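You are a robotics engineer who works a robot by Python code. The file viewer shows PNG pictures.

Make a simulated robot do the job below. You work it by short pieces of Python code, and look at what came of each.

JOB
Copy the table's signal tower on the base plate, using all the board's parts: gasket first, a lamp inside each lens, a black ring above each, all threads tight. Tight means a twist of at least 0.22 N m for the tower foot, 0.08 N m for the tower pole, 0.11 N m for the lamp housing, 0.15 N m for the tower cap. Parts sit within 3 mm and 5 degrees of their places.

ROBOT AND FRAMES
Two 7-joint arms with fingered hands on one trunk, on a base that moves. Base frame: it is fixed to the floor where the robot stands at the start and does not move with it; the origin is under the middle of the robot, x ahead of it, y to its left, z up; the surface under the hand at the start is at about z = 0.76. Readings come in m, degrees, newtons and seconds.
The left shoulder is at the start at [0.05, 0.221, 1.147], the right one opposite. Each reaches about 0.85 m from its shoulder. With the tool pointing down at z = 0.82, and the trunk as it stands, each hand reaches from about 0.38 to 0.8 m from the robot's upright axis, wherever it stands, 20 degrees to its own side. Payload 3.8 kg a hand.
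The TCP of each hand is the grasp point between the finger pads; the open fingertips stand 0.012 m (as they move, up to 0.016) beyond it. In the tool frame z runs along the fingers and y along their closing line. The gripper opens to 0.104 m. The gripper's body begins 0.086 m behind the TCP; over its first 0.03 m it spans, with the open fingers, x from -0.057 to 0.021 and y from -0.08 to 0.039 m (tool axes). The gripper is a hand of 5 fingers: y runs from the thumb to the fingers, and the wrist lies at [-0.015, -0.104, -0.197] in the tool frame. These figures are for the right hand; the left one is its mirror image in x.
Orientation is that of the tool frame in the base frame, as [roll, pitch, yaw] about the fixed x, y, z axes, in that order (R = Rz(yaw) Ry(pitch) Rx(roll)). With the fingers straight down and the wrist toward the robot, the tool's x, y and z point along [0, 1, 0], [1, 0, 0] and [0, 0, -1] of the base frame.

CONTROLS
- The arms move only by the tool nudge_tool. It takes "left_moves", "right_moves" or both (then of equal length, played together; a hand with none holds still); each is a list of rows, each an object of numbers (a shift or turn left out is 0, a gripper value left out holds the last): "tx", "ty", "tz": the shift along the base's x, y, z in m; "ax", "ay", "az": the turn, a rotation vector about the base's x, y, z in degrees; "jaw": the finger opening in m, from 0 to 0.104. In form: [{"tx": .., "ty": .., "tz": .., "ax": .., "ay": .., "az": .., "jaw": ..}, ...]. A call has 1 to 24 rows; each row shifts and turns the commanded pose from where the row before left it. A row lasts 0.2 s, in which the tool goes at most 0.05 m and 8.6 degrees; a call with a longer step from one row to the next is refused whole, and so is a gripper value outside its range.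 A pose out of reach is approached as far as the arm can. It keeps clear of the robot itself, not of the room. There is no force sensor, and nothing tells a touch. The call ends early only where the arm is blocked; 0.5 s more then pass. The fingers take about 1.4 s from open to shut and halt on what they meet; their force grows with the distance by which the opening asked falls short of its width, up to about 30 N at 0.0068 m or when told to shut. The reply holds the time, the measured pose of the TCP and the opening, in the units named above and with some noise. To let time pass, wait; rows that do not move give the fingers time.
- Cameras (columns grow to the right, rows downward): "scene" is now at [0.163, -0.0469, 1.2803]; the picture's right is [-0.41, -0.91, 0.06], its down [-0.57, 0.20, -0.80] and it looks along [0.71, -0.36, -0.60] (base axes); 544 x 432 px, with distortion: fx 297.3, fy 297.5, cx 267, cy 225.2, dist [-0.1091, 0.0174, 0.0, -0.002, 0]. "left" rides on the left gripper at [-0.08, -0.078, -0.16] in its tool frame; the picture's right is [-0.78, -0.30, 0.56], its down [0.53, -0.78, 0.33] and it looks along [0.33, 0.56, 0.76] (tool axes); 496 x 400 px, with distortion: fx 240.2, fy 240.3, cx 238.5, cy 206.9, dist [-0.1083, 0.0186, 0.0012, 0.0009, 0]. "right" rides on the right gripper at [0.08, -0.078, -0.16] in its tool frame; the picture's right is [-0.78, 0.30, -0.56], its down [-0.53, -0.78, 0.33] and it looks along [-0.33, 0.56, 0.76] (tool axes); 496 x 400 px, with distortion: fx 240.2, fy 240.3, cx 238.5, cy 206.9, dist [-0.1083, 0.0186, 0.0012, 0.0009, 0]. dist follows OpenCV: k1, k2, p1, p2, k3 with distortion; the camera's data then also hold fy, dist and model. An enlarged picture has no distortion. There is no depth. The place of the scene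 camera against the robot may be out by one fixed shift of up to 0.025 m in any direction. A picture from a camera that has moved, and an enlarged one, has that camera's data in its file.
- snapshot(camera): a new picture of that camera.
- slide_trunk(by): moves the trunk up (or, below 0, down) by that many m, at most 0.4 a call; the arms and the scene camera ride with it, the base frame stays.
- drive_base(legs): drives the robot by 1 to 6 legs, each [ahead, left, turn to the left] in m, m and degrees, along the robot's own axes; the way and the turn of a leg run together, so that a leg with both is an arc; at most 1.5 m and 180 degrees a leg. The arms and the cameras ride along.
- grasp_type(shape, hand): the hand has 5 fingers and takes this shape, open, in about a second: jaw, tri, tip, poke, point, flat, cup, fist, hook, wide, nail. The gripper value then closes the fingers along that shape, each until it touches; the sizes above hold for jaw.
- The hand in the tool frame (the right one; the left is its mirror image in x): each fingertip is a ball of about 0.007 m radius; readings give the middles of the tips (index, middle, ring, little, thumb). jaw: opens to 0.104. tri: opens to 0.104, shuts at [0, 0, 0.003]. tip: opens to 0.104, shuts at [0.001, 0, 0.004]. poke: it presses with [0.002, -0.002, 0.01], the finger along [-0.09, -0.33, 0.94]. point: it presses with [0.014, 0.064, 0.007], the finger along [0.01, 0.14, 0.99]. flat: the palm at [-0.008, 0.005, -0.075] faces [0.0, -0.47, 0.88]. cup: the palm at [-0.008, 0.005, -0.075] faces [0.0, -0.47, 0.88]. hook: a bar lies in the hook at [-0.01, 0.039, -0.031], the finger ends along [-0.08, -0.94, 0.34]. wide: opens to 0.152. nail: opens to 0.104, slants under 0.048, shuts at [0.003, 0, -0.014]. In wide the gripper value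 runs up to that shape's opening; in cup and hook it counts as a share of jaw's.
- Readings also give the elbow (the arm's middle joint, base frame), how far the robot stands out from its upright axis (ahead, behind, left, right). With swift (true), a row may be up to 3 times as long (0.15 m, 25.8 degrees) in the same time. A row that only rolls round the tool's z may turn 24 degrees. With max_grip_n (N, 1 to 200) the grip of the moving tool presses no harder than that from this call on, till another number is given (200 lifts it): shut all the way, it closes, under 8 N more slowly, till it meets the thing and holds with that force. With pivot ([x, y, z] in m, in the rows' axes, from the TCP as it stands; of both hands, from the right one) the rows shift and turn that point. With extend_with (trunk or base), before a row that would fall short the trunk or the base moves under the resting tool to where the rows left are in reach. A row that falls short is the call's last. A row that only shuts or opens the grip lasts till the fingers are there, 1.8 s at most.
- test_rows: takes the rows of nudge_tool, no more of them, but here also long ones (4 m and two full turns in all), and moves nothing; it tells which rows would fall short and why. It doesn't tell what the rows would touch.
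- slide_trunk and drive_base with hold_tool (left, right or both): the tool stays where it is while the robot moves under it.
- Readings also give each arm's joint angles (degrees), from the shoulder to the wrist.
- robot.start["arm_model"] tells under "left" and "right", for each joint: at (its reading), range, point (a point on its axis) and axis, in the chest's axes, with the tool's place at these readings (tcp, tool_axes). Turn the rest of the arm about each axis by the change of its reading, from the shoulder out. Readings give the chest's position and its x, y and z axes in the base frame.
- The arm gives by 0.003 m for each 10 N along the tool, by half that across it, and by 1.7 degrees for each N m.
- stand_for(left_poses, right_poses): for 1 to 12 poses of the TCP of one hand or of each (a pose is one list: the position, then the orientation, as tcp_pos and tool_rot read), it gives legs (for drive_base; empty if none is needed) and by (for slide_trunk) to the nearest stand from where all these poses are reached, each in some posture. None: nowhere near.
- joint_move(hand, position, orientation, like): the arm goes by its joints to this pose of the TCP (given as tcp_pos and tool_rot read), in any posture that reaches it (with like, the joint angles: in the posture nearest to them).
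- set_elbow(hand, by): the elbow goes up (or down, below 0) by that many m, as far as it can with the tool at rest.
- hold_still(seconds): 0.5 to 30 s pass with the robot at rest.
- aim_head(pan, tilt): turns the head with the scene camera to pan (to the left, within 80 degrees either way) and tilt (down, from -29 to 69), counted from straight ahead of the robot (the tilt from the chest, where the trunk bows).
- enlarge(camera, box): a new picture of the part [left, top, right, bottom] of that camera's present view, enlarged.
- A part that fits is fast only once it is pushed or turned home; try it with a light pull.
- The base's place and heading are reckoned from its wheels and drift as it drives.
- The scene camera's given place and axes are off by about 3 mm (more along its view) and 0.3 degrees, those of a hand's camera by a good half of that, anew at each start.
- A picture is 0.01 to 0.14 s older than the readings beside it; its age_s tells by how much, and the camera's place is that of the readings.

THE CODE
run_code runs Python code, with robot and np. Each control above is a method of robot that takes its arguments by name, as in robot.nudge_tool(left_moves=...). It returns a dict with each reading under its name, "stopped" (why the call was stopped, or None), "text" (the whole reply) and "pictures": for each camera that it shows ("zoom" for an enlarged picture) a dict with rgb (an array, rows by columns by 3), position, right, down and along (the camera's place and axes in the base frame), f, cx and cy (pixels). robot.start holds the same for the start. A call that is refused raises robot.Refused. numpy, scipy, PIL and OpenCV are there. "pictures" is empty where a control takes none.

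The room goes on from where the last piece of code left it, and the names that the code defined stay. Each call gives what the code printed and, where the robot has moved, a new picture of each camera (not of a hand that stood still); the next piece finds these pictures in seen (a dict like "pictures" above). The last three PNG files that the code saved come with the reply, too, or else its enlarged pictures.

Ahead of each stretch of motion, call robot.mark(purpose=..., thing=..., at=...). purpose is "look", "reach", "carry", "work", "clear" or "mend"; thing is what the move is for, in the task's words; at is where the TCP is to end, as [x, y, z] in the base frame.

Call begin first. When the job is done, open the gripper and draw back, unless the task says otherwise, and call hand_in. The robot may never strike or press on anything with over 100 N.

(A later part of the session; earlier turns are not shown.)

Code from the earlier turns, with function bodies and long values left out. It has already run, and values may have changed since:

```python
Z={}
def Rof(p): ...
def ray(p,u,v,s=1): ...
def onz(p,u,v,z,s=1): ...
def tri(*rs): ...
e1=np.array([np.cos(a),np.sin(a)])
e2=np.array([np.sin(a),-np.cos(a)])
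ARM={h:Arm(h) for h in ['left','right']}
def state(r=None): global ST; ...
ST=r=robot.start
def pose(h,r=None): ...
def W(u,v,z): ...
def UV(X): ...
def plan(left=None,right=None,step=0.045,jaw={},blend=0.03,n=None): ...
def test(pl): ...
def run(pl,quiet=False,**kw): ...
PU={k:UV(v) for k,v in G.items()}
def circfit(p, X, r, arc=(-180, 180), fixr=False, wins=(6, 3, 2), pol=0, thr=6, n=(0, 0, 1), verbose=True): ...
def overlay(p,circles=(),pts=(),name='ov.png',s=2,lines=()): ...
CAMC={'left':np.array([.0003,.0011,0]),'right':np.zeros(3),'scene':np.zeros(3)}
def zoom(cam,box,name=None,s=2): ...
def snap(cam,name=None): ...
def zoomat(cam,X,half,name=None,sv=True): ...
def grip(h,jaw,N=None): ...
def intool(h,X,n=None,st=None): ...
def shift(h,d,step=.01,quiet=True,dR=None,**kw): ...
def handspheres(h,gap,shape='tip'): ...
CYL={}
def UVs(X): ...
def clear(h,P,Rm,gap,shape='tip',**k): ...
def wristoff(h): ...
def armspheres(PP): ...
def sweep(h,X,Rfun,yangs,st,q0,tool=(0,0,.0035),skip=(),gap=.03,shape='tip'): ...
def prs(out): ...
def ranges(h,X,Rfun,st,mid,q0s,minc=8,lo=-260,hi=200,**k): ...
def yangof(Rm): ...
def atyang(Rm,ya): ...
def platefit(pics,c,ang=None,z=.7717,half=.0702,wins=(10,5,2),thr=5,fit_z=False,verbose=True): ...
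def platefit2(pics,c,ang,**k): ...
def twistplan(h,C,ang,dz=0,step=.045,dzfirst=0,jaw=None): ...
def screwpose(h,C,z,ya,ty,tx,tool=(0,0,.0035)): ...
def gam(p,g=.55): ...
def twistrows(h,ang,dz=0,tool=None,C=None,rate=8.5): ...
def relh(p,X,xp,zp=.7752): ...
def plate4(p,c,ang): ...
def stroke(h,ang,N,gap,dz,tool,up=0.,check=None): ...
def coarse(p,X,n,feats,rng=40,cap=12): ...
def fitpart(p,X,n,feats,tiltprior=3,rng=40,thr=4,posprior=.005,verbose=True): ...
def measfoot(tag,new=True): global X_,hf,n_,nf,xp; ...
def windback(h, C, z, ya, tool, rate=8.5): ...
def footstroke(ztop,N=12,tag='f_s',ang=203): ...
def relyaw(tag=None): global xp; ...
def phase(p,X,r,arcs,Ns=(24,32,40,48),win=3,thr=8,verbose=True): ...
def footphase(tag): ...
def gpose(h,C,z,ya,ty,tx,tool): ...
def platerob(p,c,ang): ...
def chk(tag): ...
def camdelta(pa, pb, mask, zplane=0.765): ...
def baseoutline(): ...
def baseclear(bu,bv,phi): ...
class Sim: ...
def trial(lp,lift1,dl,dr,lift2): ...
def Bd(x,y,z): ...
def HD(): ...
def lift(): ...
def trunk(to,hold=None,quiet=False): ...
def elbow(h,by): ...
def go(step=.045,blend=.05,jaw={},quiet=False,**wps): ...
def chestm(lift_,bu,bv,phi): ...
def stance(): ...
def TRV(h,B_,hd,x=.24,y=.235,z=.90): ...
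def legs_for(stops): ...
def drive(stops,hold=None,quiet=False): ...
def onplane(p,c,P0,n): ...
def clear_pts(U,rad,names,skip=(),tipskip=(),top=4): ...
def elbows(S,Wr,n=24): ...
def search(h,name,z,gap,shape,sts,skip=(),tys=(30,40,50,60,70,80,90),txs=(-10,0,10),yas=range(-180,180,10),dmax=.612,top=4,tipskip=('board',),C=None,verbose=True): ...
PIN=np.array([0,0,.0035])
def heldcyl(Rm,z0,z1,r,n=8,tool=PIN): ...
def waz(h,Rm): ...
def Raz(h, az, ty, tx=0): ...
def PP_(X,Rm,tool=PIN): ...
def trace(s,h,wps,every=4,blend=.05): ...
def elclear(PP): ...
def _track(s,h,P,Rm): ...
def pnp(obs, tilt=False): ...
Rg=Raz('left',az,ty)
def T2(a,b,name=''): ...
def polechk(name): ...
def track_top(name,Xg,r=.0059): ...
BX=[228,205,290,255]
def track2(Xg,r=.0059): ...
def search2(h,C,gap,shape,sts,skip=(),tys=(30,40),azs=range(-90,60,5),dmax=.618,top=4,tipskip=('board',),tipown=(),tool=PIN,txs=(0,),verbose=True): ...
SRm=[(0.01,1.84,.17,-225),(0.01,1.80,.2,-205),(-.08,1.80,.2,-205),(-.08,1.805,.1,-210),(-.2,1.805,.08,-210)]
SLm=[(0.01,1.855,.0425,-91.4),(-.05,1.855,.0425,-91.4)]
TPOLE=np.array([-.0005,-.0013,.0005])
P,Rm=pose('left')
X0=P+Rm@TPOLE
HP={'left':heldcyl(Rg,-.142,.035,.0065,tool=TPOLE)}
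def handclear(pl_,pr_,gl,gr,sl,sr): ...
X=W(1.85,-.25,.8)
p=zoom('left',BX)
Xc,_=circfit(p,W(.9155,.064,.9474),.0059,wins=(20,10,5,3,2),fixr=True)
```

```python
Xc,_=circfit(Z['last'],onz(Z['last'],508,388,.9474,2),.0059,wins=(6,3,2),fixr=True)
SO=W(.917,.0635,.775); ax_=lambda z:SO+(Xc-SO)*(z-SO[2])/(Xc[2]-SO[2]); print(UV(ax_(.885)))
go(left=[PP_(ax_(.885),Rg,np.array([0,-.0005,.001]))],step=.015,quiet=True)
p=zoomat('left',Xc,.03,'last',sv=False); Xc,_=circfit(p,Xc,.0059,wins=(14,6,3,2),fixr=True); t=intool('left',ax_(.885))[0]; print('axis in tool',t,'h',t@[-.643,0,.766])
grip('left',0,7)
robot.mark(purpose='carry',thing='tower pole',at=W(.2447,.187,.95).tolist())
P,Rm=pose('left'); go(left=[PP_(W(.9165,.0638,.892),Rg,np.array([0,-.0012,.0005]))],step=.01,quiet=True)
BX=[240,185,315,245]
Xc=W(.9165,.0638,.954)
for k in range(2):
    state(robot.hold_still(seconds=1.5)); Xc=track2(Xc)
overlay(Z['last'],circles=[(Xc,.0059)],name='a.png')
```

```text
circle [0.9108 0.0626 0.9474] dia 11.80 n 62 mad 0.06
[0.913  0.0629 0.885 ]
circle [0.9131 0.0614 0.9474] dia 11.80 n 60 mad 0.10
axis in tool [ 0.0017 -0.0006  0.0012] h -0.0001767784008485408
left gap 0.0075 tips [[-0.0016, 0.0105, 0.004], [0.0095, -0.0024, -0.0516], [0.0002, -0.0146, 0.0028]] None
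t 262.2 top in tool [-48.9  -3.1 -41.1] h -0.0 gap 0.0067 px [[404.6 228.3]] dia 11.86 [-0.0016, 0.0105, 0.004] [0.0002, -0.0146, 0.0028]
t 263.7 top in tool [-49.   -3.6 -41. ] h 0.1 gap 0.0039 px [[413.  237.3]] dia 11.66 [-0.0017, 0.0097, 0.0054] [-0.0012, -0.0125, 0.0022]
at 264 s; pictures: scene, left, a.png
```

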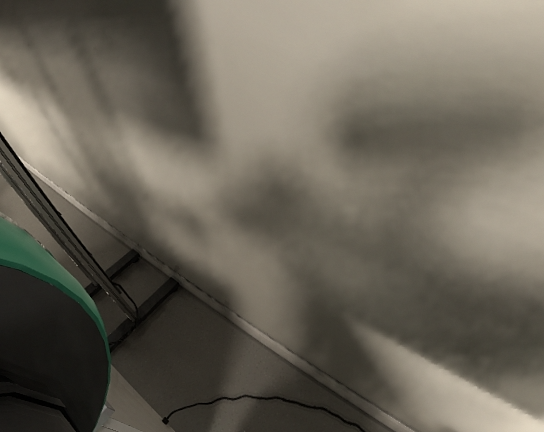

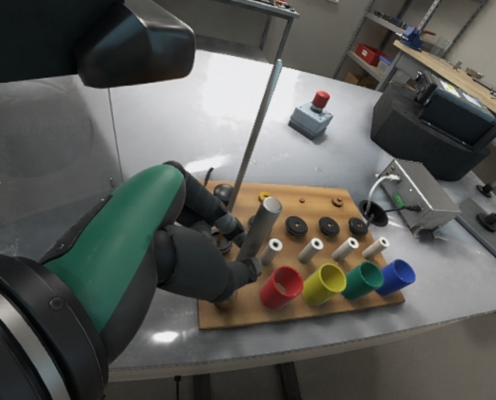

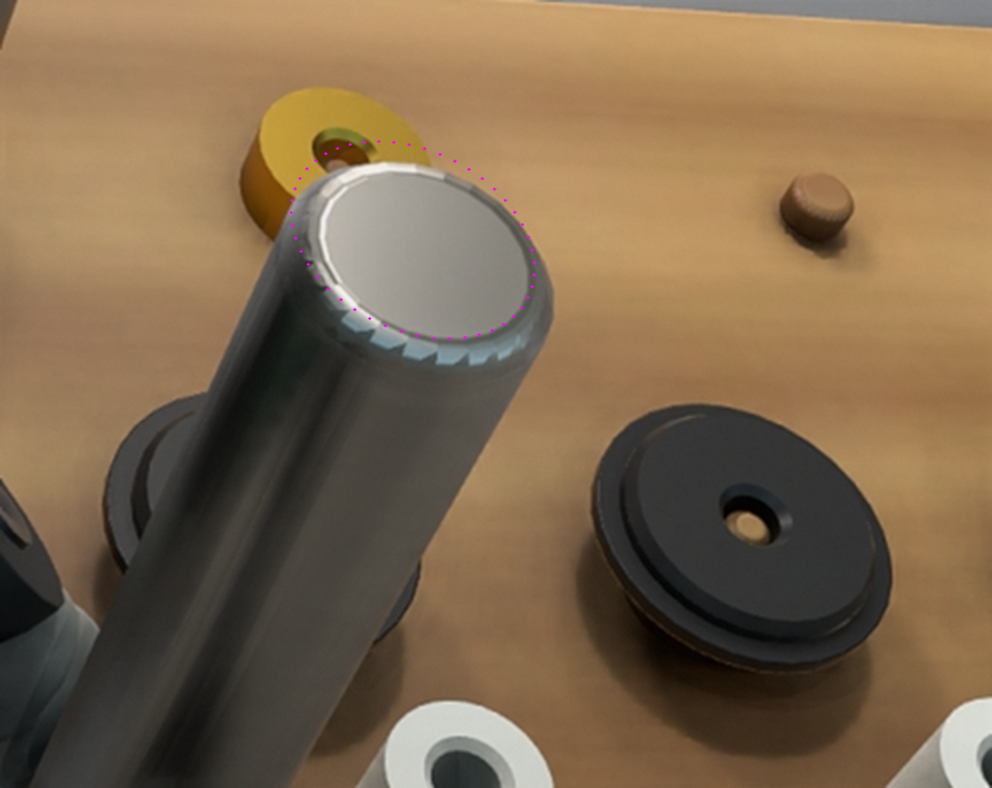

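```python
Xc=onz(Z['last'],426,255,.9545,2)
for k in range(3):
    state(robot.hold_still(seconds=2)); Xc=track2(Xc)
print(ST['text'])
zoom('left',[205,215,285,300],'a')
```

```text
t 265.7 top in tool [-49.3  -5.4 -41.5] h -0.1 gap 0.0039 px [[427.1 261.3]] dia 11.87 [-0.0017, 0.0097, 0.0054] [-0.0012, -0.0125, 0.0022]
t 267.7 top in tool [-49.   -6.2 -41.9] h -0.6 gap 0.008 px [[423.4 274.6]] dia 11.67 [-0.001, 0.0101, 0.0043] [-0.0005, -0.0134, 0.0034]
t 269.7 top in tool [-49.   -6.2 -41.8] h -0.5 gap 0.008 px [[425.1 275.2]] dia 11.68 [-0.001, 0.0101, 0.0043] [-0.0005, -0.0134, 0.0034]
time: 269.7
left_tcp_pos: [1.1994, -0.393, 0.8901]
left_tool_rot: [179.8, 49.8, -24.1]
left_finger_gap: 0.008
left_shape: tip
left_fingertips: [[-0.001, 0.0101, 0.0043], [0.0087, -0.0016, -0.0592], [0.0253, -0.0038, -0.067], [0.037, -0.0048, -0.0711], [-0.0005, -0.0134, 0.0034]]
left_joint angles: [-4.5, 56.9, 60.7, 43.5, -21.9, -77.0, 142.7]
left_elbow: [1.5991, -0.6131, 1.0225]
right_tcp_pos: [2.3159, -0.8213, 0.7131]
right_tool_rot: [179.9, -35.2, 97.6]
right_finger_gap: 0.0408
right_shape: jaw
right_fingertips: [[0.004, 0.0271, 0.0042], [-0.0109, 0.0268, 0.0032], [-0.0263, 0.0277, 0.0004], [-0.0423, 0.0304, -0.0115], [-0.0001, -0.028, 0.0034]]
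right_joint angles: [-60.5, -7.2, 5.1, 135.0, -6.1, -17.7, 59.7]
right_elbow: [2.0347, -1.1753, 1.0231]
trunk travel left (down, up): [-0.235, 0.221]
robot x, y, heading: [1.9895, -0.8982, 57.7]
stands out: [0.29, 0.39, 0.955, 0.351]
chest position: [1.9928, -0.8917, 1.1614]
chest axes: [[0.5295, 0.8384, -0.1297], [-0.8455, 0.534, -0.0002], [0.069, 0.1098, 0.9916]]
head pan, tilt: [35.1, 39.9]
at 270 s; pictures: scene, left, a.png
```

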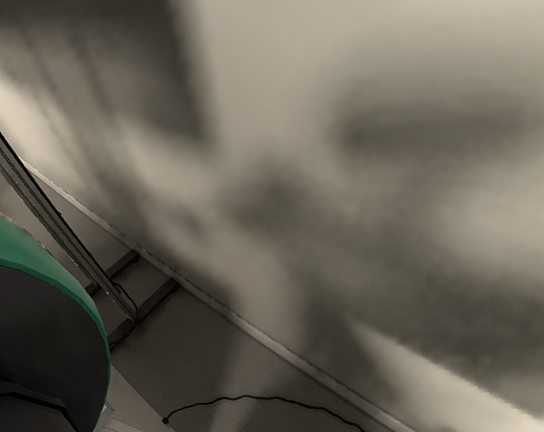

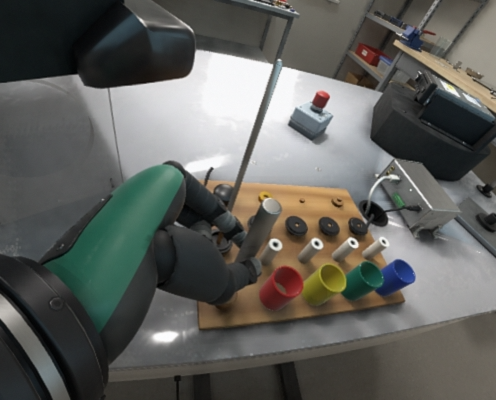

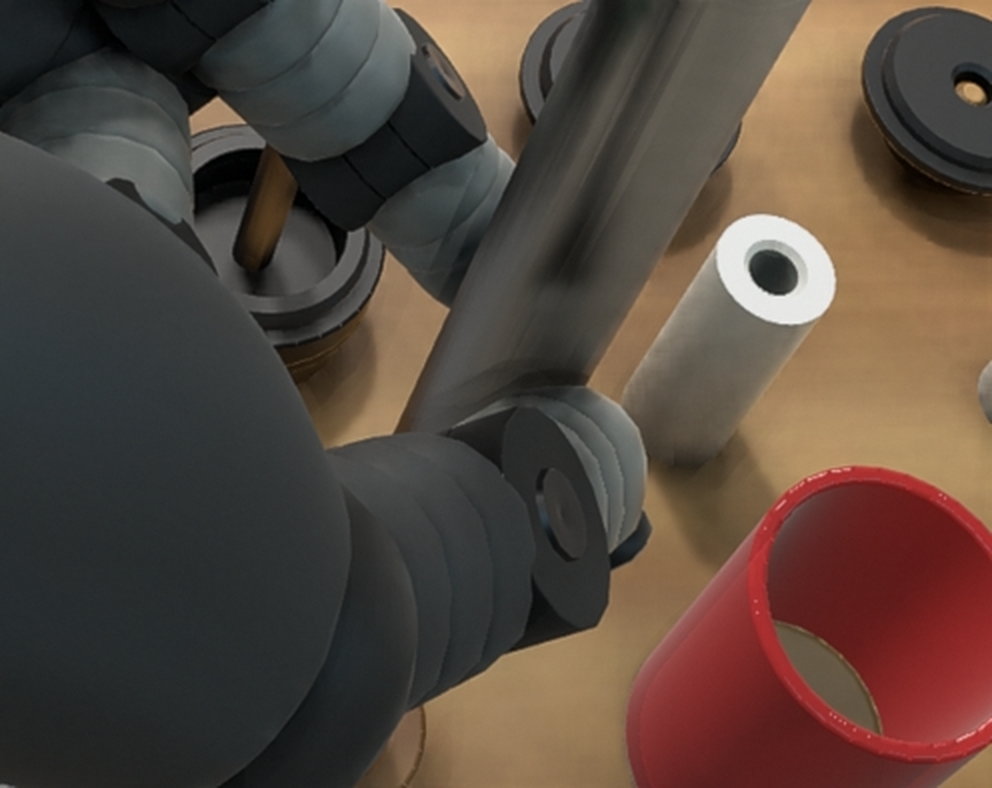

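```python
X=W(1.85,-.25,.8); TPOLE=np.array([0,-.0016,.0005])
for d in range(165,286,15):
    pl_=PP_(X,Raz('left',0,50),TPOLE); print(d,handclear(pl_,PP_(X+[0,0,.048],Raz('right',d,0)),.012,.036,'tip','tri'))
HP={'left':heldcyl(Rg,-.115,.063,.0065,tool=TPOLE)}
phi=stance()[3]
for bx,by,z,bl,br in [(.30,.02,.70,-115,115),(.32,.04,.72,-110,110),(.32,.04,.72,-120,100)]:
    XM=Bd(bx,by,z)
    s=Sim(held=HP,gap=.012,skip=('pole','polesock')); s.arms('up',left=[PP_(W(.9165,.0638,.928),Rg,TPOLE)]); s.skip=('pole',)
    WO=[PP_(W(.96,.02,.928),Raz('left',-38,50),TPOLE),PP_(W(1.06,-.08,.905),Raz('left',-22,50),TPOLE),PP_(W(1.22,-.17,.86),Raz('left',5,50),TPOLE),PP_(W(1.45,-.25,.78),Raz('left',55,50),TPOLE),PP_(XM,Raz('left',phi+bl,50),TPOLE)]
    s.arms('out',blend=.05,left=WO); s.rep(7)
    s.arms('r',right=[PP_(XM+[0,0,.048+.035],Raz('right',phi+br,0))]); s.arms('r',right=[PP_(XM+[0,0,.048],Raz('right',phi+br,0))]); s.rep(4); print(handclear(s.pose('left'),s.pose('right'),.012,.036,'tip','tri'))
```

```text
165 (np.float64(4.4), 'thumb', 'middle')
180 (np.float64(5.0), 'thumb', 'index')
195 (np.float64(3.5), 'palm', 'middle')
210 (np.float64(3.7), 'palm', 'middle')
225 (np.float64(3.7), 'palm', 'index')
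240 (np.float64(3.9), 'palm', 'index')
255 (np.float64(5.0), 'palm', 'index')
270 (np.float64(6.1), 'cam', 'cam')
285 (np.float64(-10.0), 'cam', 'cam')
  err 0.0001 [(-0.7, 'self', 'r', '', 'up'), (6.0, 'polesock', 'l', 'held', 'out'), (9.7, 'board', 'l', 'held', 'up'), (21.7, 'table', 'l', 'held', 'up'), (30.8, 'dash', 'l', 'fore', 'up'), (32.5, 'rod', 'l', 'index', 'up'), (32.8, 'screen', 'l', 'cam', 'out')]
   left [ 11.  55. -64. 115. -16. -11. 110.] el uv [ 1.41 -0.02  0.97] body [0.07 0.45]
   right [-60.  -7.   5. 135.  -6. -18.  60.] el uv [2.05 0.25 1.02] body [-0.21 -0.19]
  err 0.0000 [(-4.2, 'self', 'r', '', 'r'), (44.2, 'audio', 'r', 'elbow', 'r'), (45.5, 'screen', 'l', 'shoulder', 'r'), (61.4, 'cord', '', 'base', 'r')]
   left [ 11.  55. -64. 115. -16. -11. 110.] el uv [ 1.41 -0.02  0.97] body [0.07 0.45]
   right [  8.  28. -48. 128.  20. -68.  -0.] el uv [ 2.19 -0.04  0.89] body [ 0.07 -0.34]
(np.float64(3.6), 'palm', 'index')
  err 0.0001 [(-0.7, 'self', 'r', '', 'up'), (6.0, 'polesock', 'l', 'held', 'out'), (9.7, 'board', 'l', 'held', 'up'), (21.7, 'table', 'l', 'held', 'up'), (30.8, 'dash', 'l', 'fore', 'up'), (32.5, 'rod', 'l', 'index', 'up'), (32.8, 'screen', 'l', 'cam', 'out')]
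   left [ 28.  61. -76. 115.  -6.  -6. 109.] el uv [ 1.39 -0.06  1.  ] body [0.11 0.46]
   right [-60.  -7.   5. 135.  -6. -18.  60.] el uv [2.05 0.25 1.02] body [-0.21 -0.19]
  err 0.0000 [(-2.1, 'self', 'r', '', 'r'), (40.5, 'screen', 'l', 'upper', 'r'), (44.8, 'audio', 'r', 'elbow', 'r'), (61.4, 'cord', '', 'base', 'r')]
   left [ 28.  61. -76. 115.  -6.  -6. 109.] el uv [ 1.39 -0.06  1.  ] body [0.11 0.46]
   right [ 16.  25. -49. 124.  26. -72.  -3.] el uv [ 2.18 -0.07  0.89] body [ 0.11 -0.32]
(np.float64(3.8), 'palm', 'middle')
  err 0.0001 [(-0.7, 'self', 'r', '', 'up'), (6.0, 'polesock', 'l', 'held', 'out'), (9.7, 'board', 'l', 'held', 'up'), (21.7, 'table', 'l', 'held', 'up'), (30.8, 'dash', 'l', 'fore', 'up'), (32.5, 'rod', 'l', 'index', 'up'), (32.8, 'screen', 'l', 'cam', 'out')]
   left [  6.  57. -56. 119. -12. -14. 109.] el uv [ 1.4  -0.    0.98] body [0.06 0.45]
   right [-60.  -7.   5. 135.  -6. -18.  60.] el uv [2.05 0.25 1.02] body [-0.21 -0.19]
  err 0.0000 [(6.4, 'self', 'r', '', 'r'), (13.4, 'audio', 'r', 'elbow', 'r'), (45.5, 'screen', 'l', 'shoulder', 'r'), (61.4, 'cord', '', 'base', 'r')]
   left [  6.  57. -56. 119. -12. -14. 109.] el uv [ 1.4  -0.    0.98] body [0.06 0.45]
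   right [ 24.  29. -54. 122.  38. -69. -10.] el uv [ 2.19 -0.11  0.91] body [ 0.14 -0.34]
(np.float64(3.8), 'palm', 'middle')
at 270 s; pictures: none, as the robot has not moved
```

```python
r=robot.grasp_type(shape='tri',hand='right'); state(r)
pl=plan(left=[PP_(W(.9168,.0642,.929),Rg,TPOLE)],step=.012)
r=run(pl,quiet=True,max_grip_n=5)
Xc=pose('left')[0]+pose('left')[1]@np.array([-.049,-.005,-.0415]); Xc=track2(Xc)
zoom('left',[185,185,335,335],'a'); print(ST['left_finger_gap'])
```

```text
t 272.0 top in tool [-49.6  -4.8 -40.8] h 0.7 gap 0.0064 px [[437.  264.6]] dia 11.71 [-0.001, 0.0101, 0.0043] [-0.0005, -0.0134, 0.0034]
0.0064
at 272 s; pictures: scene, right, left, a.png
```

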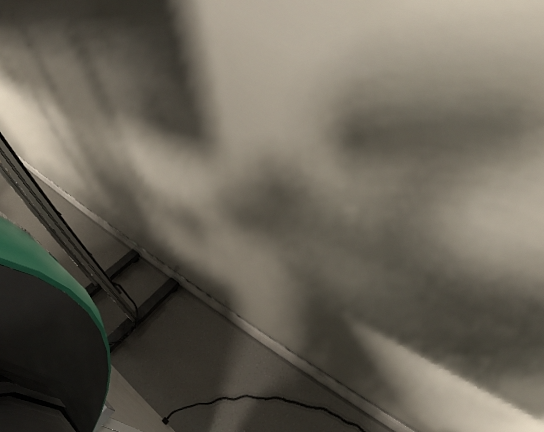

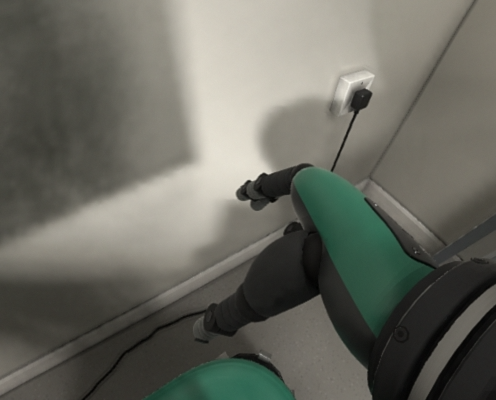

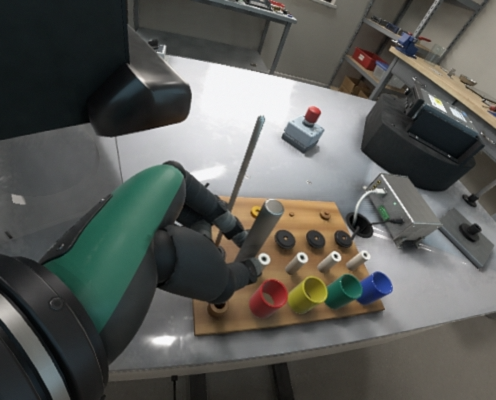

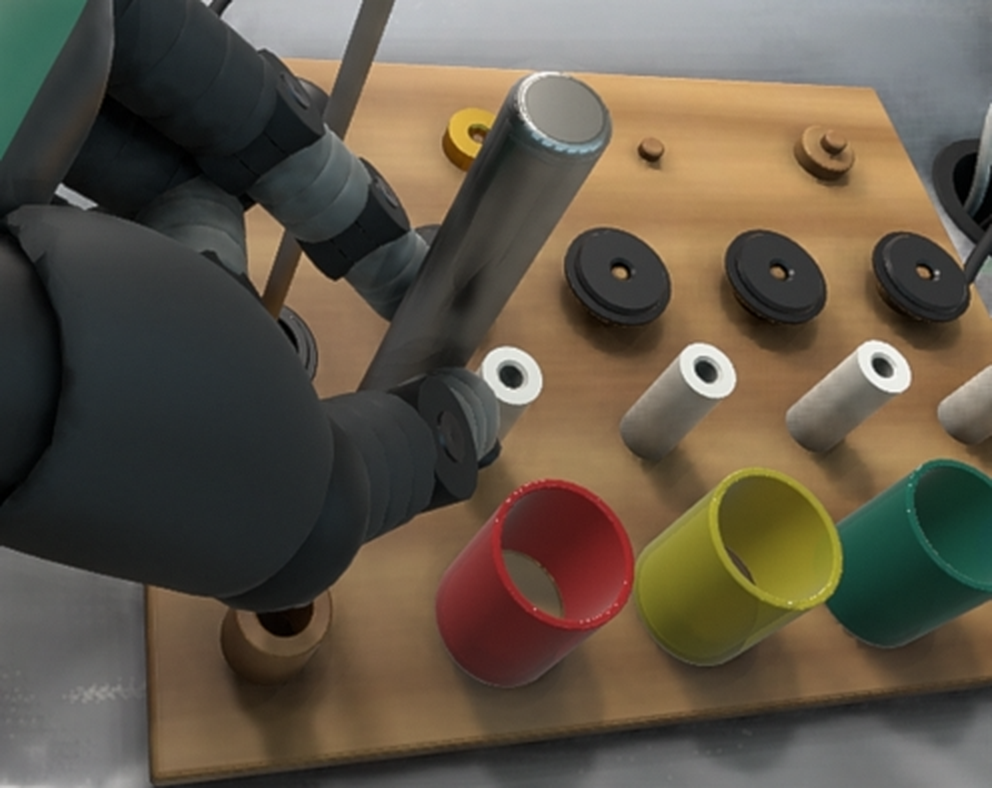

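```python
XM=Bd(.32,.04,.71); RL=Raz('left',phi-130,50); RR_=Raz('right',phi+130,0)
WO=[PP_(W(.96,.02,.928),Raz('left',-38,50),TPOLE),PP_(W(1.06,-.08,.908),Raz('left',-22,50),TPOLE),PP_(W(1.22,-.17,.86),Raz('left',5,50),TPOLE),PP_(W(1.45,-.25,.78),Raz('left',55,50),TPOLE),PP_(XM,RL,TPOLE)]
WR=[PP_(Bd(.31,-.015,.71+.048+.035),RR_)]
s=Sim(held=HP,gap=.012,skip=('pole',)); s.arms('out',blend=.06,left=WO,right=WR); s.rep(7); print(handclear(s.pose('left'),s.pose('right'),.012,.036,'tip','tri'))
s.arms('r',right=[PP_(XM+[0,0,.048],RR_)]); s.rep(3); print(handclear(s.pose('left'),s.pose('right'),.012,.036,'tip','tri'))
pl=plan(left=WO,right=WR,step=.042,blend=.06,jaw={'right':.036}); print(len(pl['left_moves']),test(pl))
```

```text
err 0.0002 [(-4.4, 'self', 'r', '', 'out'), (8.0, 'polesock', 'l', 'held', 'out'), (32.5, 'screen', 'l', 'cam', 'out'), (33.2, 'self', 'l', '', 'out'), (34.3, 'dash', 'l', 'fore', 'out'), (35.5, 'board', 'l', 'held', 'out'), (41.7, 'table', 'l', 'held', 'out')]
   left [ -8.  49. -44. 119. -23. -19. 113.] el uv [1.43 0.04 0.95] body [0.01 0.43]
   right [  0.  25. -39. 137.  11. -78.   7.] el uv [ 2.18 -0.    0.88] body [ 0.03 -0.33]
(np.float64(69.4), 'thumb', 'tip')
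  err 0.0000 [(5.9, 'self', 'r', '', 'r'), (45.5, 'screen', 'l', 'shoulder', 'r'), (61.4, 'cord', '', 'base', 'r')]
   left [ -8.  49. -44. 119. -23. -19. 113.] el uv [1.43 0.04 0.95] body [0.01 0.43]
   right [  4.  16. -46. 126.   3. -74.   9.] el uv [ 2.14 -0.01  0.87] body [ 0.05 -0.28]
(np.float64(6.1), 'index', 'index')
30 every row is in reach
left fingertips at the last pose, as now bent (base frame): [[2.133, -0.597, 0.709], [2.08, -0.585, 0.741], [2.064, -0.579, 0.733], [2.053, -0.577, 0.728], [2.123, -0.618, 0.71]]
right fingertips at the last pose, as now bent (base frame): [[2.151, -0.587, 0.793], [2.169, -0.583, 0.792], [2.196, -0.645, 0.851], [2.207, -0.645, 0.857], [2.18, -0.702, 0.794]]
at 272 s; pictures: scene
```

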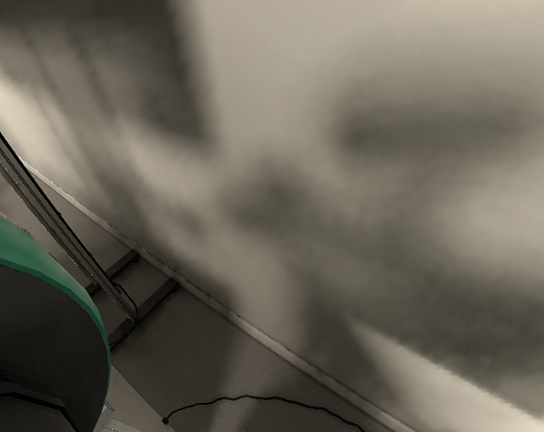

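```python
robot.mark(purpose='carry',thing='tower pole',at=XM.tolist())
TTOP=np.array([-.0496,-.0048,-.0408])
def topnow():
    P,Rm=pose('left'); return track2(P+Rm@TTOP)
r=go(left=WO[:3],step=.035,blend=.06,quiet=True); Xc=topnow()
if np.linalg.norm(intool('left',Xc)[0]-TTOP)<.006 and ST['left_finger_gap']>.002:
    r=go(left=WO[3:],right=WR,step=.042,blend=.08,jaw={'right':.036}); Xc=topnow()
state(robot.aim_head(pan=5,tilt=62))
snap('right','h_r'); snap('left','h_l'); snap('scene','h_s')
```

```text
t 275.0 top in tool [-50.3  -5.9 -40. ] h 1.6 gap 0.0064 px [[450.7 272.1]] dia 11.69 [-0.001, 0.0101, 0.0043] [-0.0005, -0.0134, 0.0034]
left uvz [ 1.8023 -0.2756  0.7087] rot [-179.4, 49.7, 155.0] gap 0.0064 q [-9.4, 48.6, -43.4, 119.1, -21.5, -18.8, 110.7] elbow [1.4275 0.0483 0.9526]
right uvz [ 1.861  -0.2702  0.7968] rot [179.9, -0.3, -170.4] gap 0.0361 q [4.2, 29.3, -41.6, 136.8, 13.1, -76.3, 12.2] elbow [ 2.2004 -0.0216  0.8915]
t 280.3 base uv [1.8547 0.0425] hd 57.7 chest [1.9935, -0.8912, 1.1637] pitch 7.4 trunk [-0.235, 0.221] out [0.371, 0.39, 0.505, 0.416] stopped None
t 280.3 top in tool [-50.   -4.  -40.3] h 1.3 gap 0.0064 px [[443.8 255.8]] dia 11.79 [-0.0014, 0.0093, 0.0048] [0.0006, -0.014, 0.0024]
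at 282 s; pictures: scene, right, left, h_r.png, h_l.png, h_s.png
```

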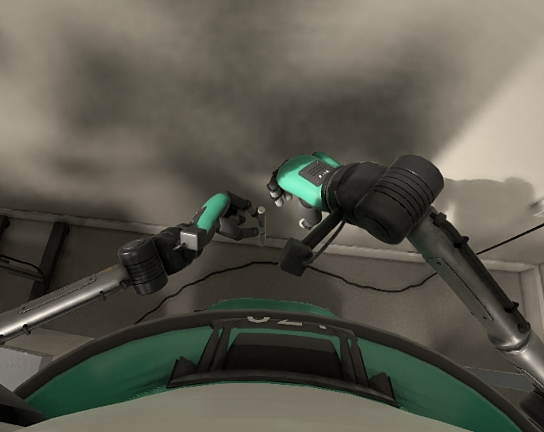

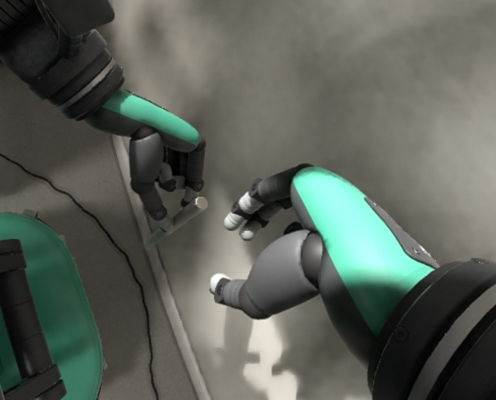

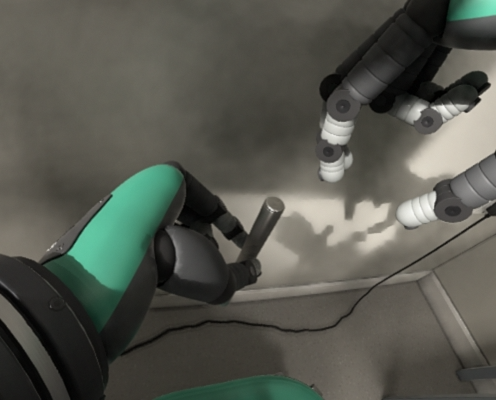

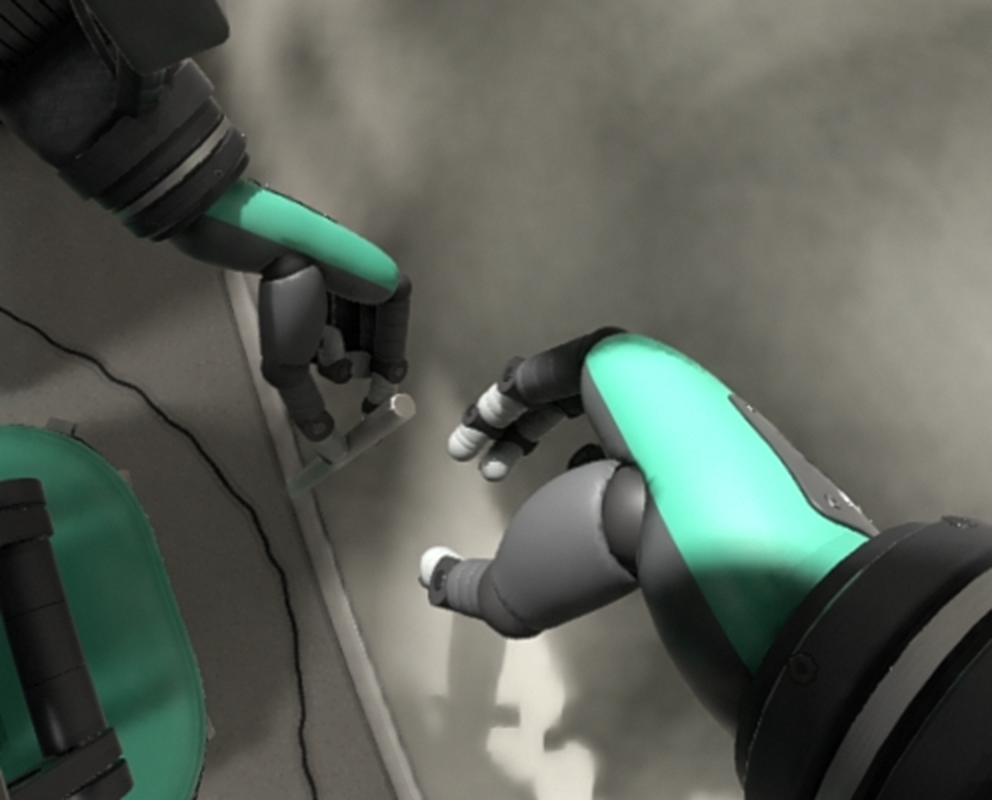

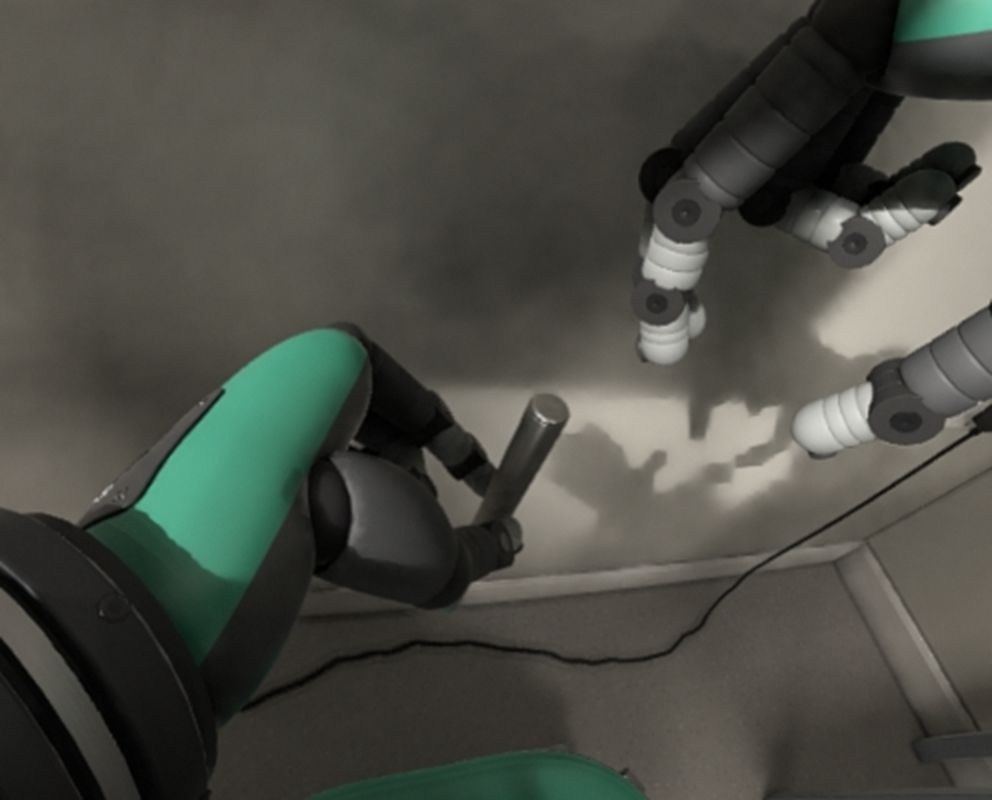

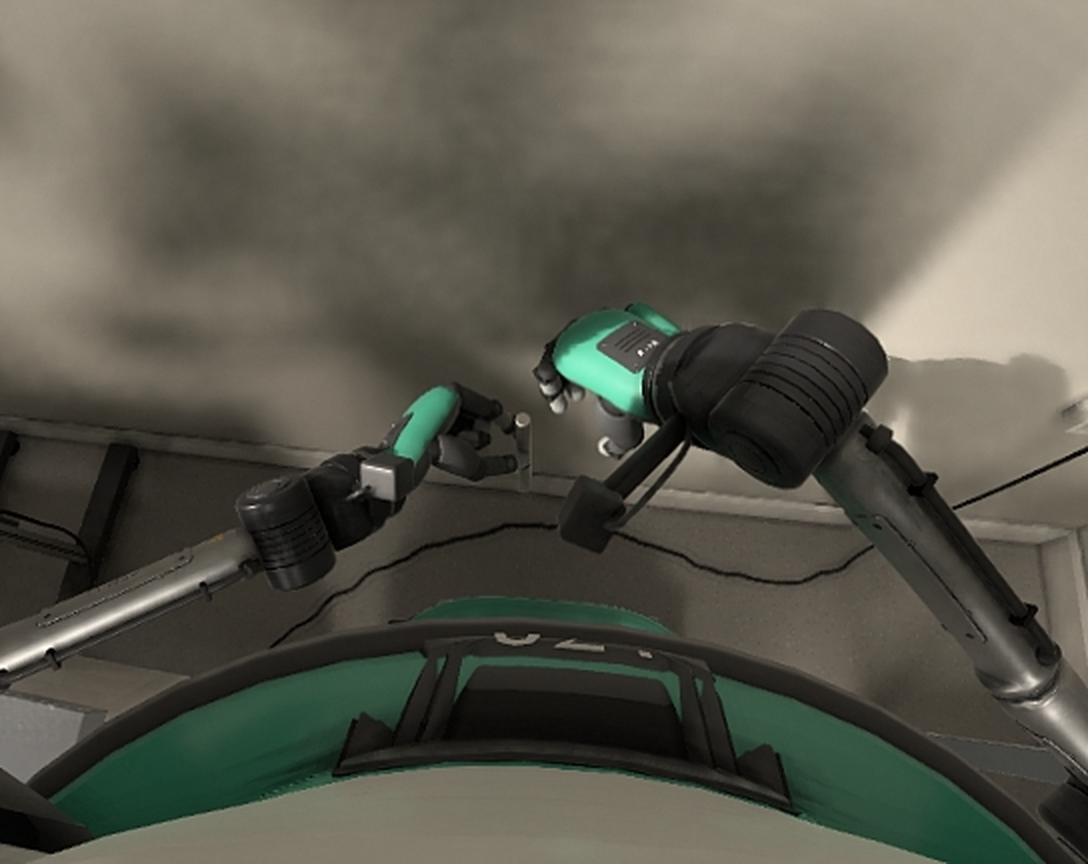

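```python
zoom('right',[135,165,265,270],'h_rz'); zoom('left',[250,130,440,283],'h_lz'); zoom('scene',[225,165,330,250],'h_sz')
print(ST['right_fingertips'])
P,Rm=pose('right'); TR=P+np.array(ST['right_fingertips'])@Rm.T
for k in ('h_rz','h_lz','h_sz'):
    p=Z[k]; overlay(p,circles=[(TR[i],.007,(TR[i]-p['position'])/np.linalg.norm(TR[i]-p['position'])) for i in (0,1,4)]+[(Xc,.0059)],name=k+'.png')
print(CAMC)
```

```text
[[0.009, 0.0248, 0.0033], [-0.0096, 0.0253, 0.0036], [-0.0246, -0.0065, -0.0555], [-0.036, -0.0074, -0.0617], [-0.0006, -0.0257, 0.0033]]
{'left': array([0.0003, 0.0011, 0.    ]), 'right': array([0., 0., 0.]), 'scene': array([0., 0., 0.])}
at 282 s; pictures: h_rz.png, h_lz.png, h_sz.png
```

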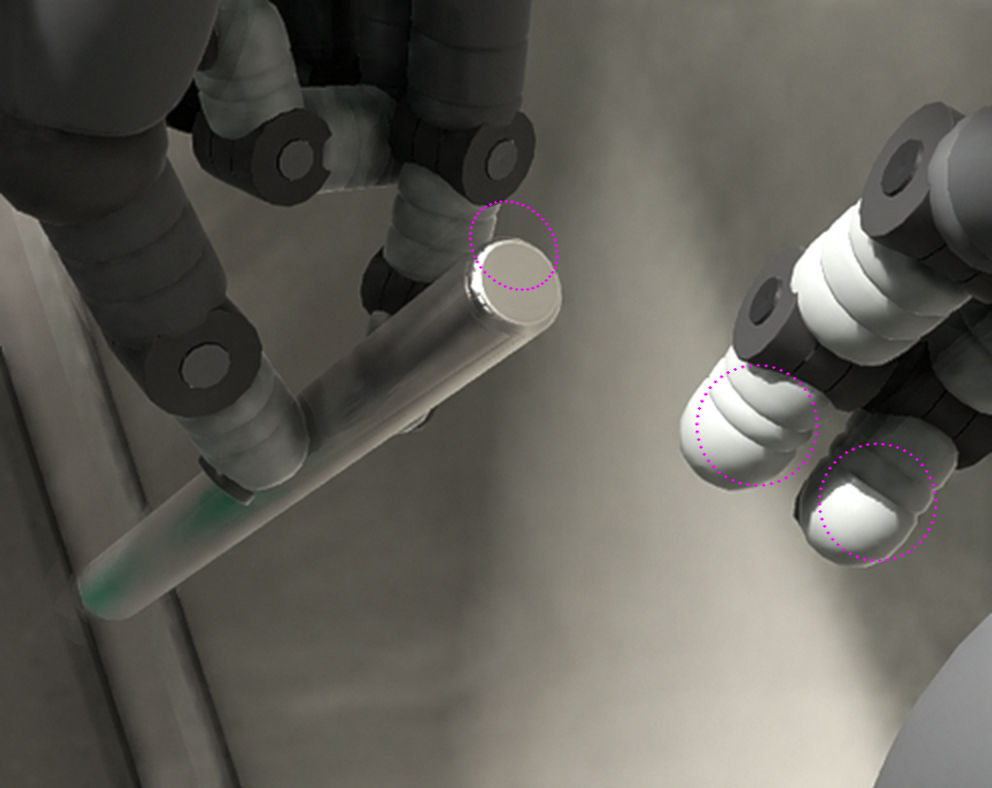

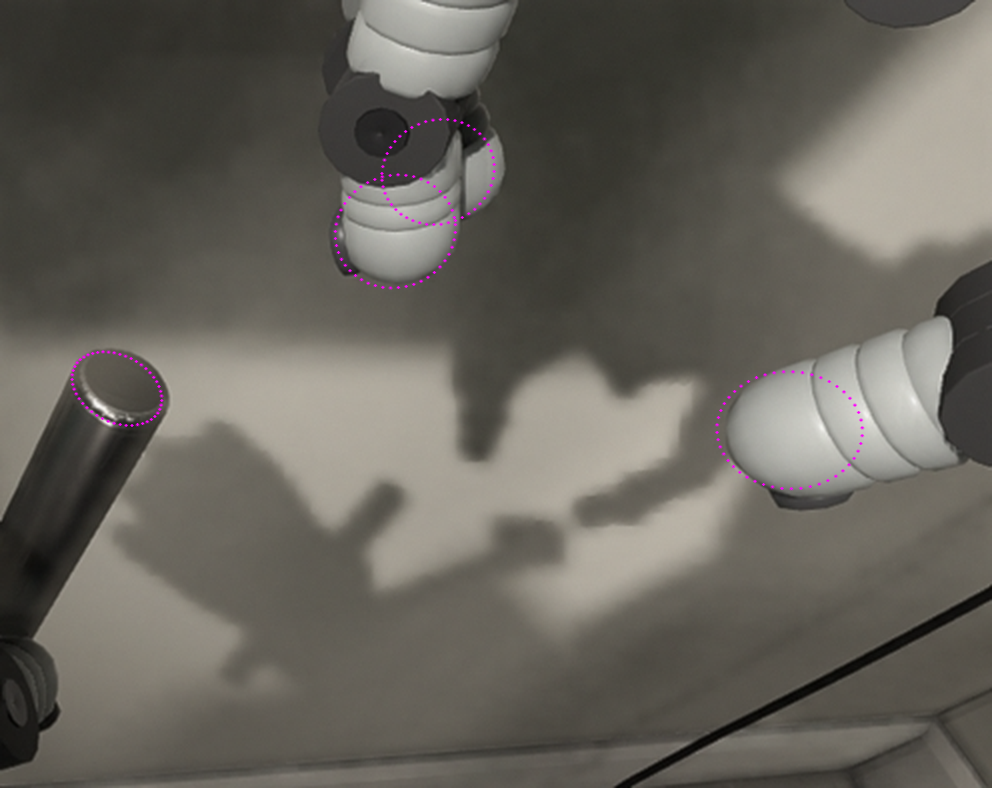

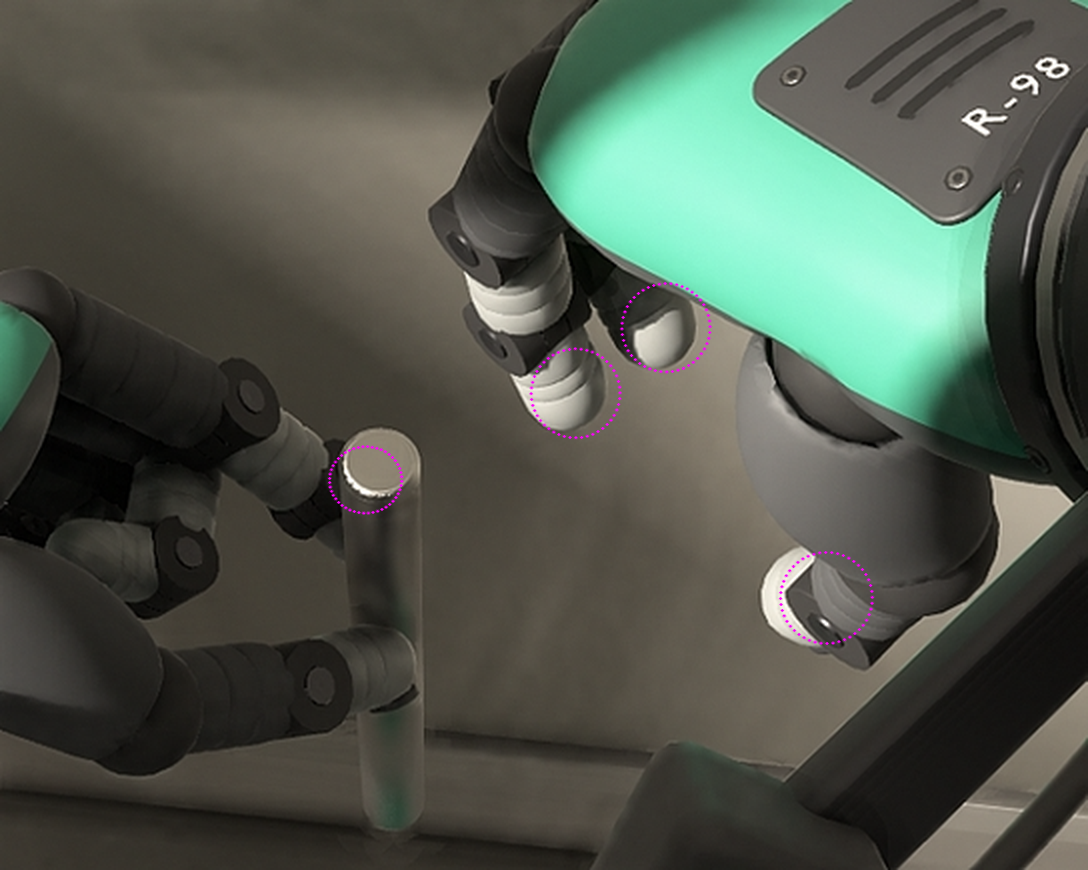

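```python
def recal(p,d):
    p=dict(Z[p] if isinstance(p,str) else p); p['position']=p['position']+Rof(p)@np.array(d); return p
CAMC['right']=np.array([.0020,-.0007,0])
pr=recal('h_rz',CAMC['right']); psn=recal('h_sz',[.002,0,0]); plz=Z['h_lz']
Xt,r=tri(ray(pr,517,281,2),ray(plz,118,385,2),ray(psn,381,460,2)); print('top',UV(Xt),r,intool('left',Xt)[0])
Xt2,r=tri(ray(pr,517,281,2),ray(plz,118,385,2)); print('top2',UV(Xt2),r)
Xb,r=tri(ray(pr,112,586,2),ray(psn,393,801,2)); print('bot',UV(Xb),r,np.linalg.norm(Xt-Xb))
n=(Xt2-Xb)/np.linalg.norm(Xt2-Xb); print('tilt',np.degrees([n[:2]@e1,n[:2]@e2]))
```

```text
top [ 1.8078 -0.2775  0.7675] [0.8, 0.3, 1.0] [-0.0485  0.0006 -0.0337]
top2 [ 1.8075 -0.2764  0.7682] [0.1, 0.1]
bot [ 1.8064 -0.2721  0.5919] [0.9, 0.9] 0.17567292092598616
tilt [ 0.362  -1.3933]
at 282 s; pictures: none, as the robot has not moved
```

```python
robot.mark(purpose='reach',thing='tower pole',at=(Xt2-n*.013).tolist())
TG=np.array([-.0003,.0012,.0035]); G=Xt2-n*.013
go(right=[PP_(G+[0,0,.032],RR_,TG),PP_(G,RR_,TG)],step=.02,blend=.02)
zoom('right',[190,195,290,295],'h_rz'); zoom('left',[215,150,350,260],'h_lz')
P,Rm=pose('right'); TR=P+np.array(ST['right_fingertips'])@Rm.T; print(ST['right_fingertips'],intool('right',G)[0])
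for k in ('h_rz','h_lz'):
    p=Z[k]; overlay(p,circles=[(TR[i],.007,(TR[i]-p['position'])/np.linalg.norm(TR[i]-p['position'])) for i in (0,1,4)]+[(Xt2,.0059)],name=k+'.png')
```

```text
left uvz [ 1.8023 -0.2756  0.7087] rot [-179.4, 49.7, 155.0] gap 0.0064 q [-9.4, 48.6, -43.4, 119.1, -21.5, -18.8, 110.7] elbow [1.4273 0.0486 0.952 ]
right uvz [ 1.8077 -0.2732  0.7569] rot [-179.7, 0.2, -170.4] gap 0.0361 q [7.1, 20.7, -49.3, 125.5, 5.0, -73.1, 13.7] elbow [ 2.1577 -0.0329  0.8728]
t 283.1 base uv [1.8547 0.0425] hd 57.7 chest [1.9934, -0.8912, 1.1637] pitch 7.4 trunk [-0.235, 0.221] out [0.377, 0.39, 0.505, 0.373] stopped None
[[0.009, 0.0248, 0.0033], [-0.0096, 0.0253, 0.0036], [-0.0246, -0.0065, -0.0555], [-0.036, -0.0074, -0.0617], [-0.0006, -0.0257, 0.0033]] [-0.0019  0.0023  0.0017]
at 283 s; pictures: scene, right, h_rz.png, h_lz.png
```

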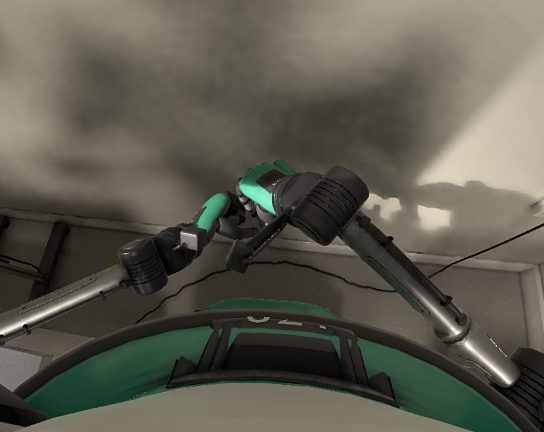

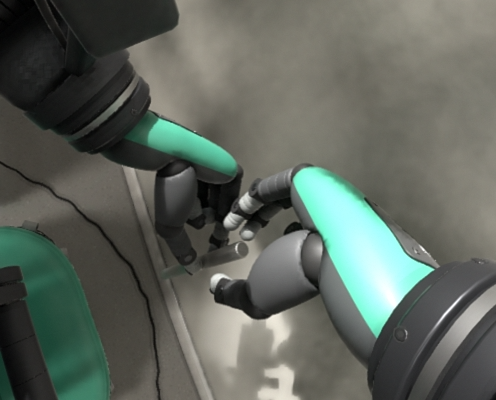

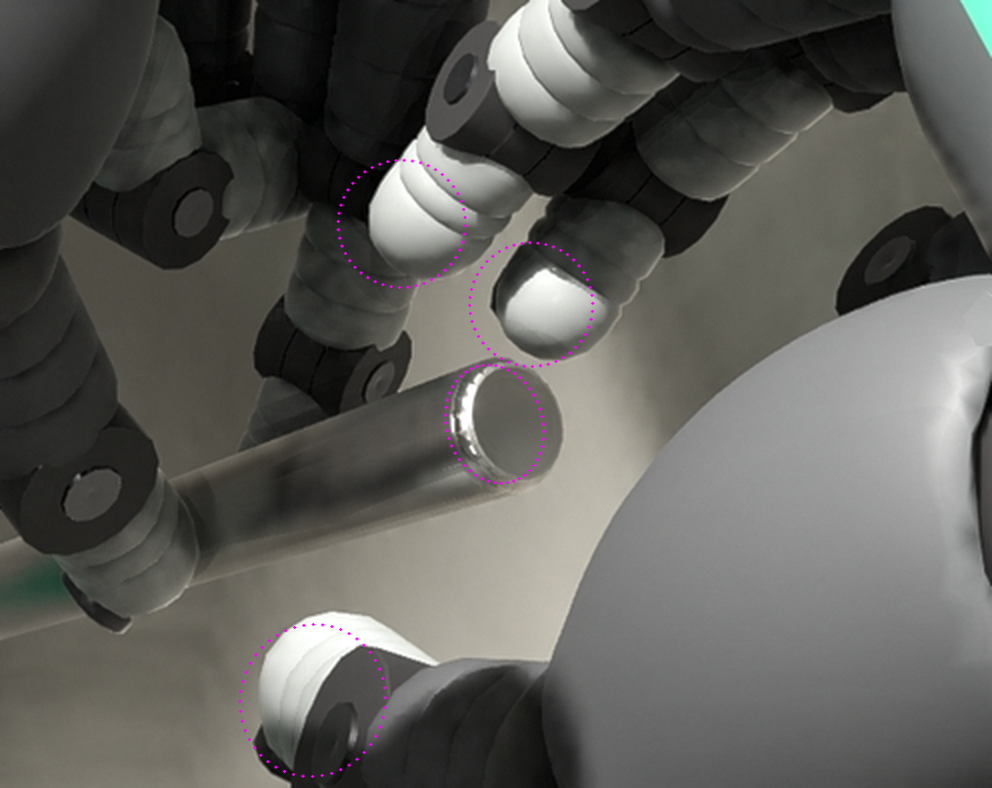

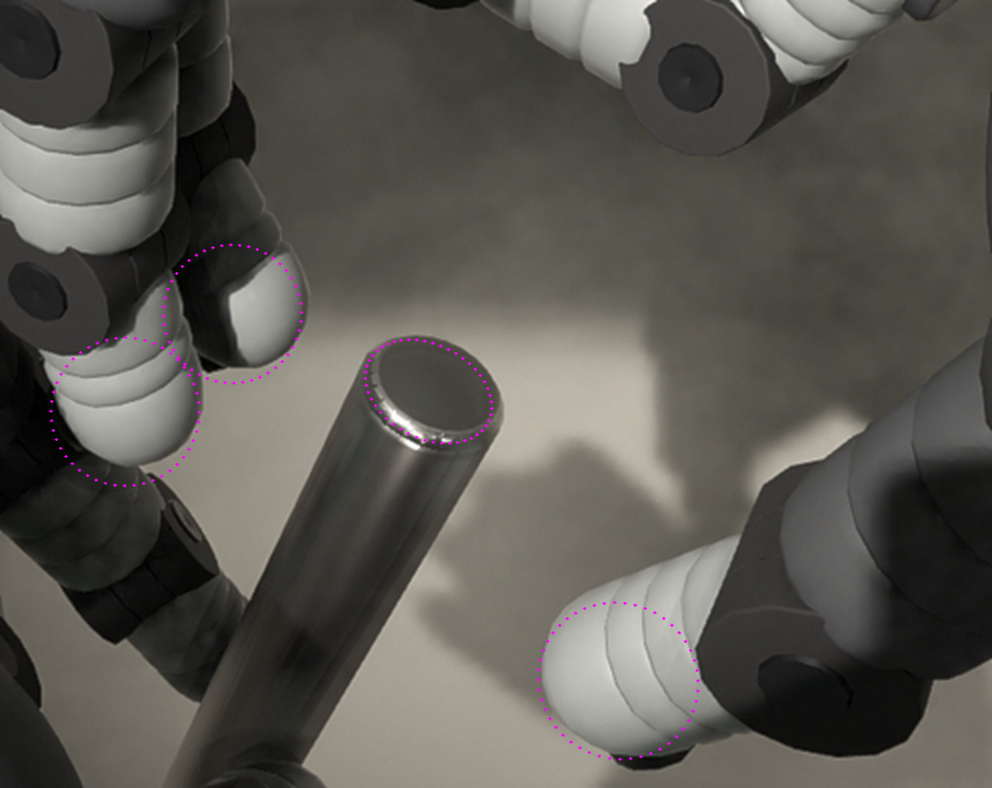

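```python
grip('right',0,7)
r=robot.snapshot(camera='right'); print([k for k in r.keys()])
zoom('right',[190,195,290,295],'h_rz'); zoom('left',[215,150,350,260],'h_lz')
print(ST['left_finger_gap'],ST['right_finger_gap'])
```

```text
right gap 0.006 tips [[0.0087, 0.0085, 0.0042], [-0.0081, 0.0101, 0.0041], [0.0005, -0.0117, 0.0032]] None
['stopped', 'text', 'taken', 'pictures']
0.0064 0.006
at 285 s; pictures: scene, right, h_rz.png, h_lz.png
```

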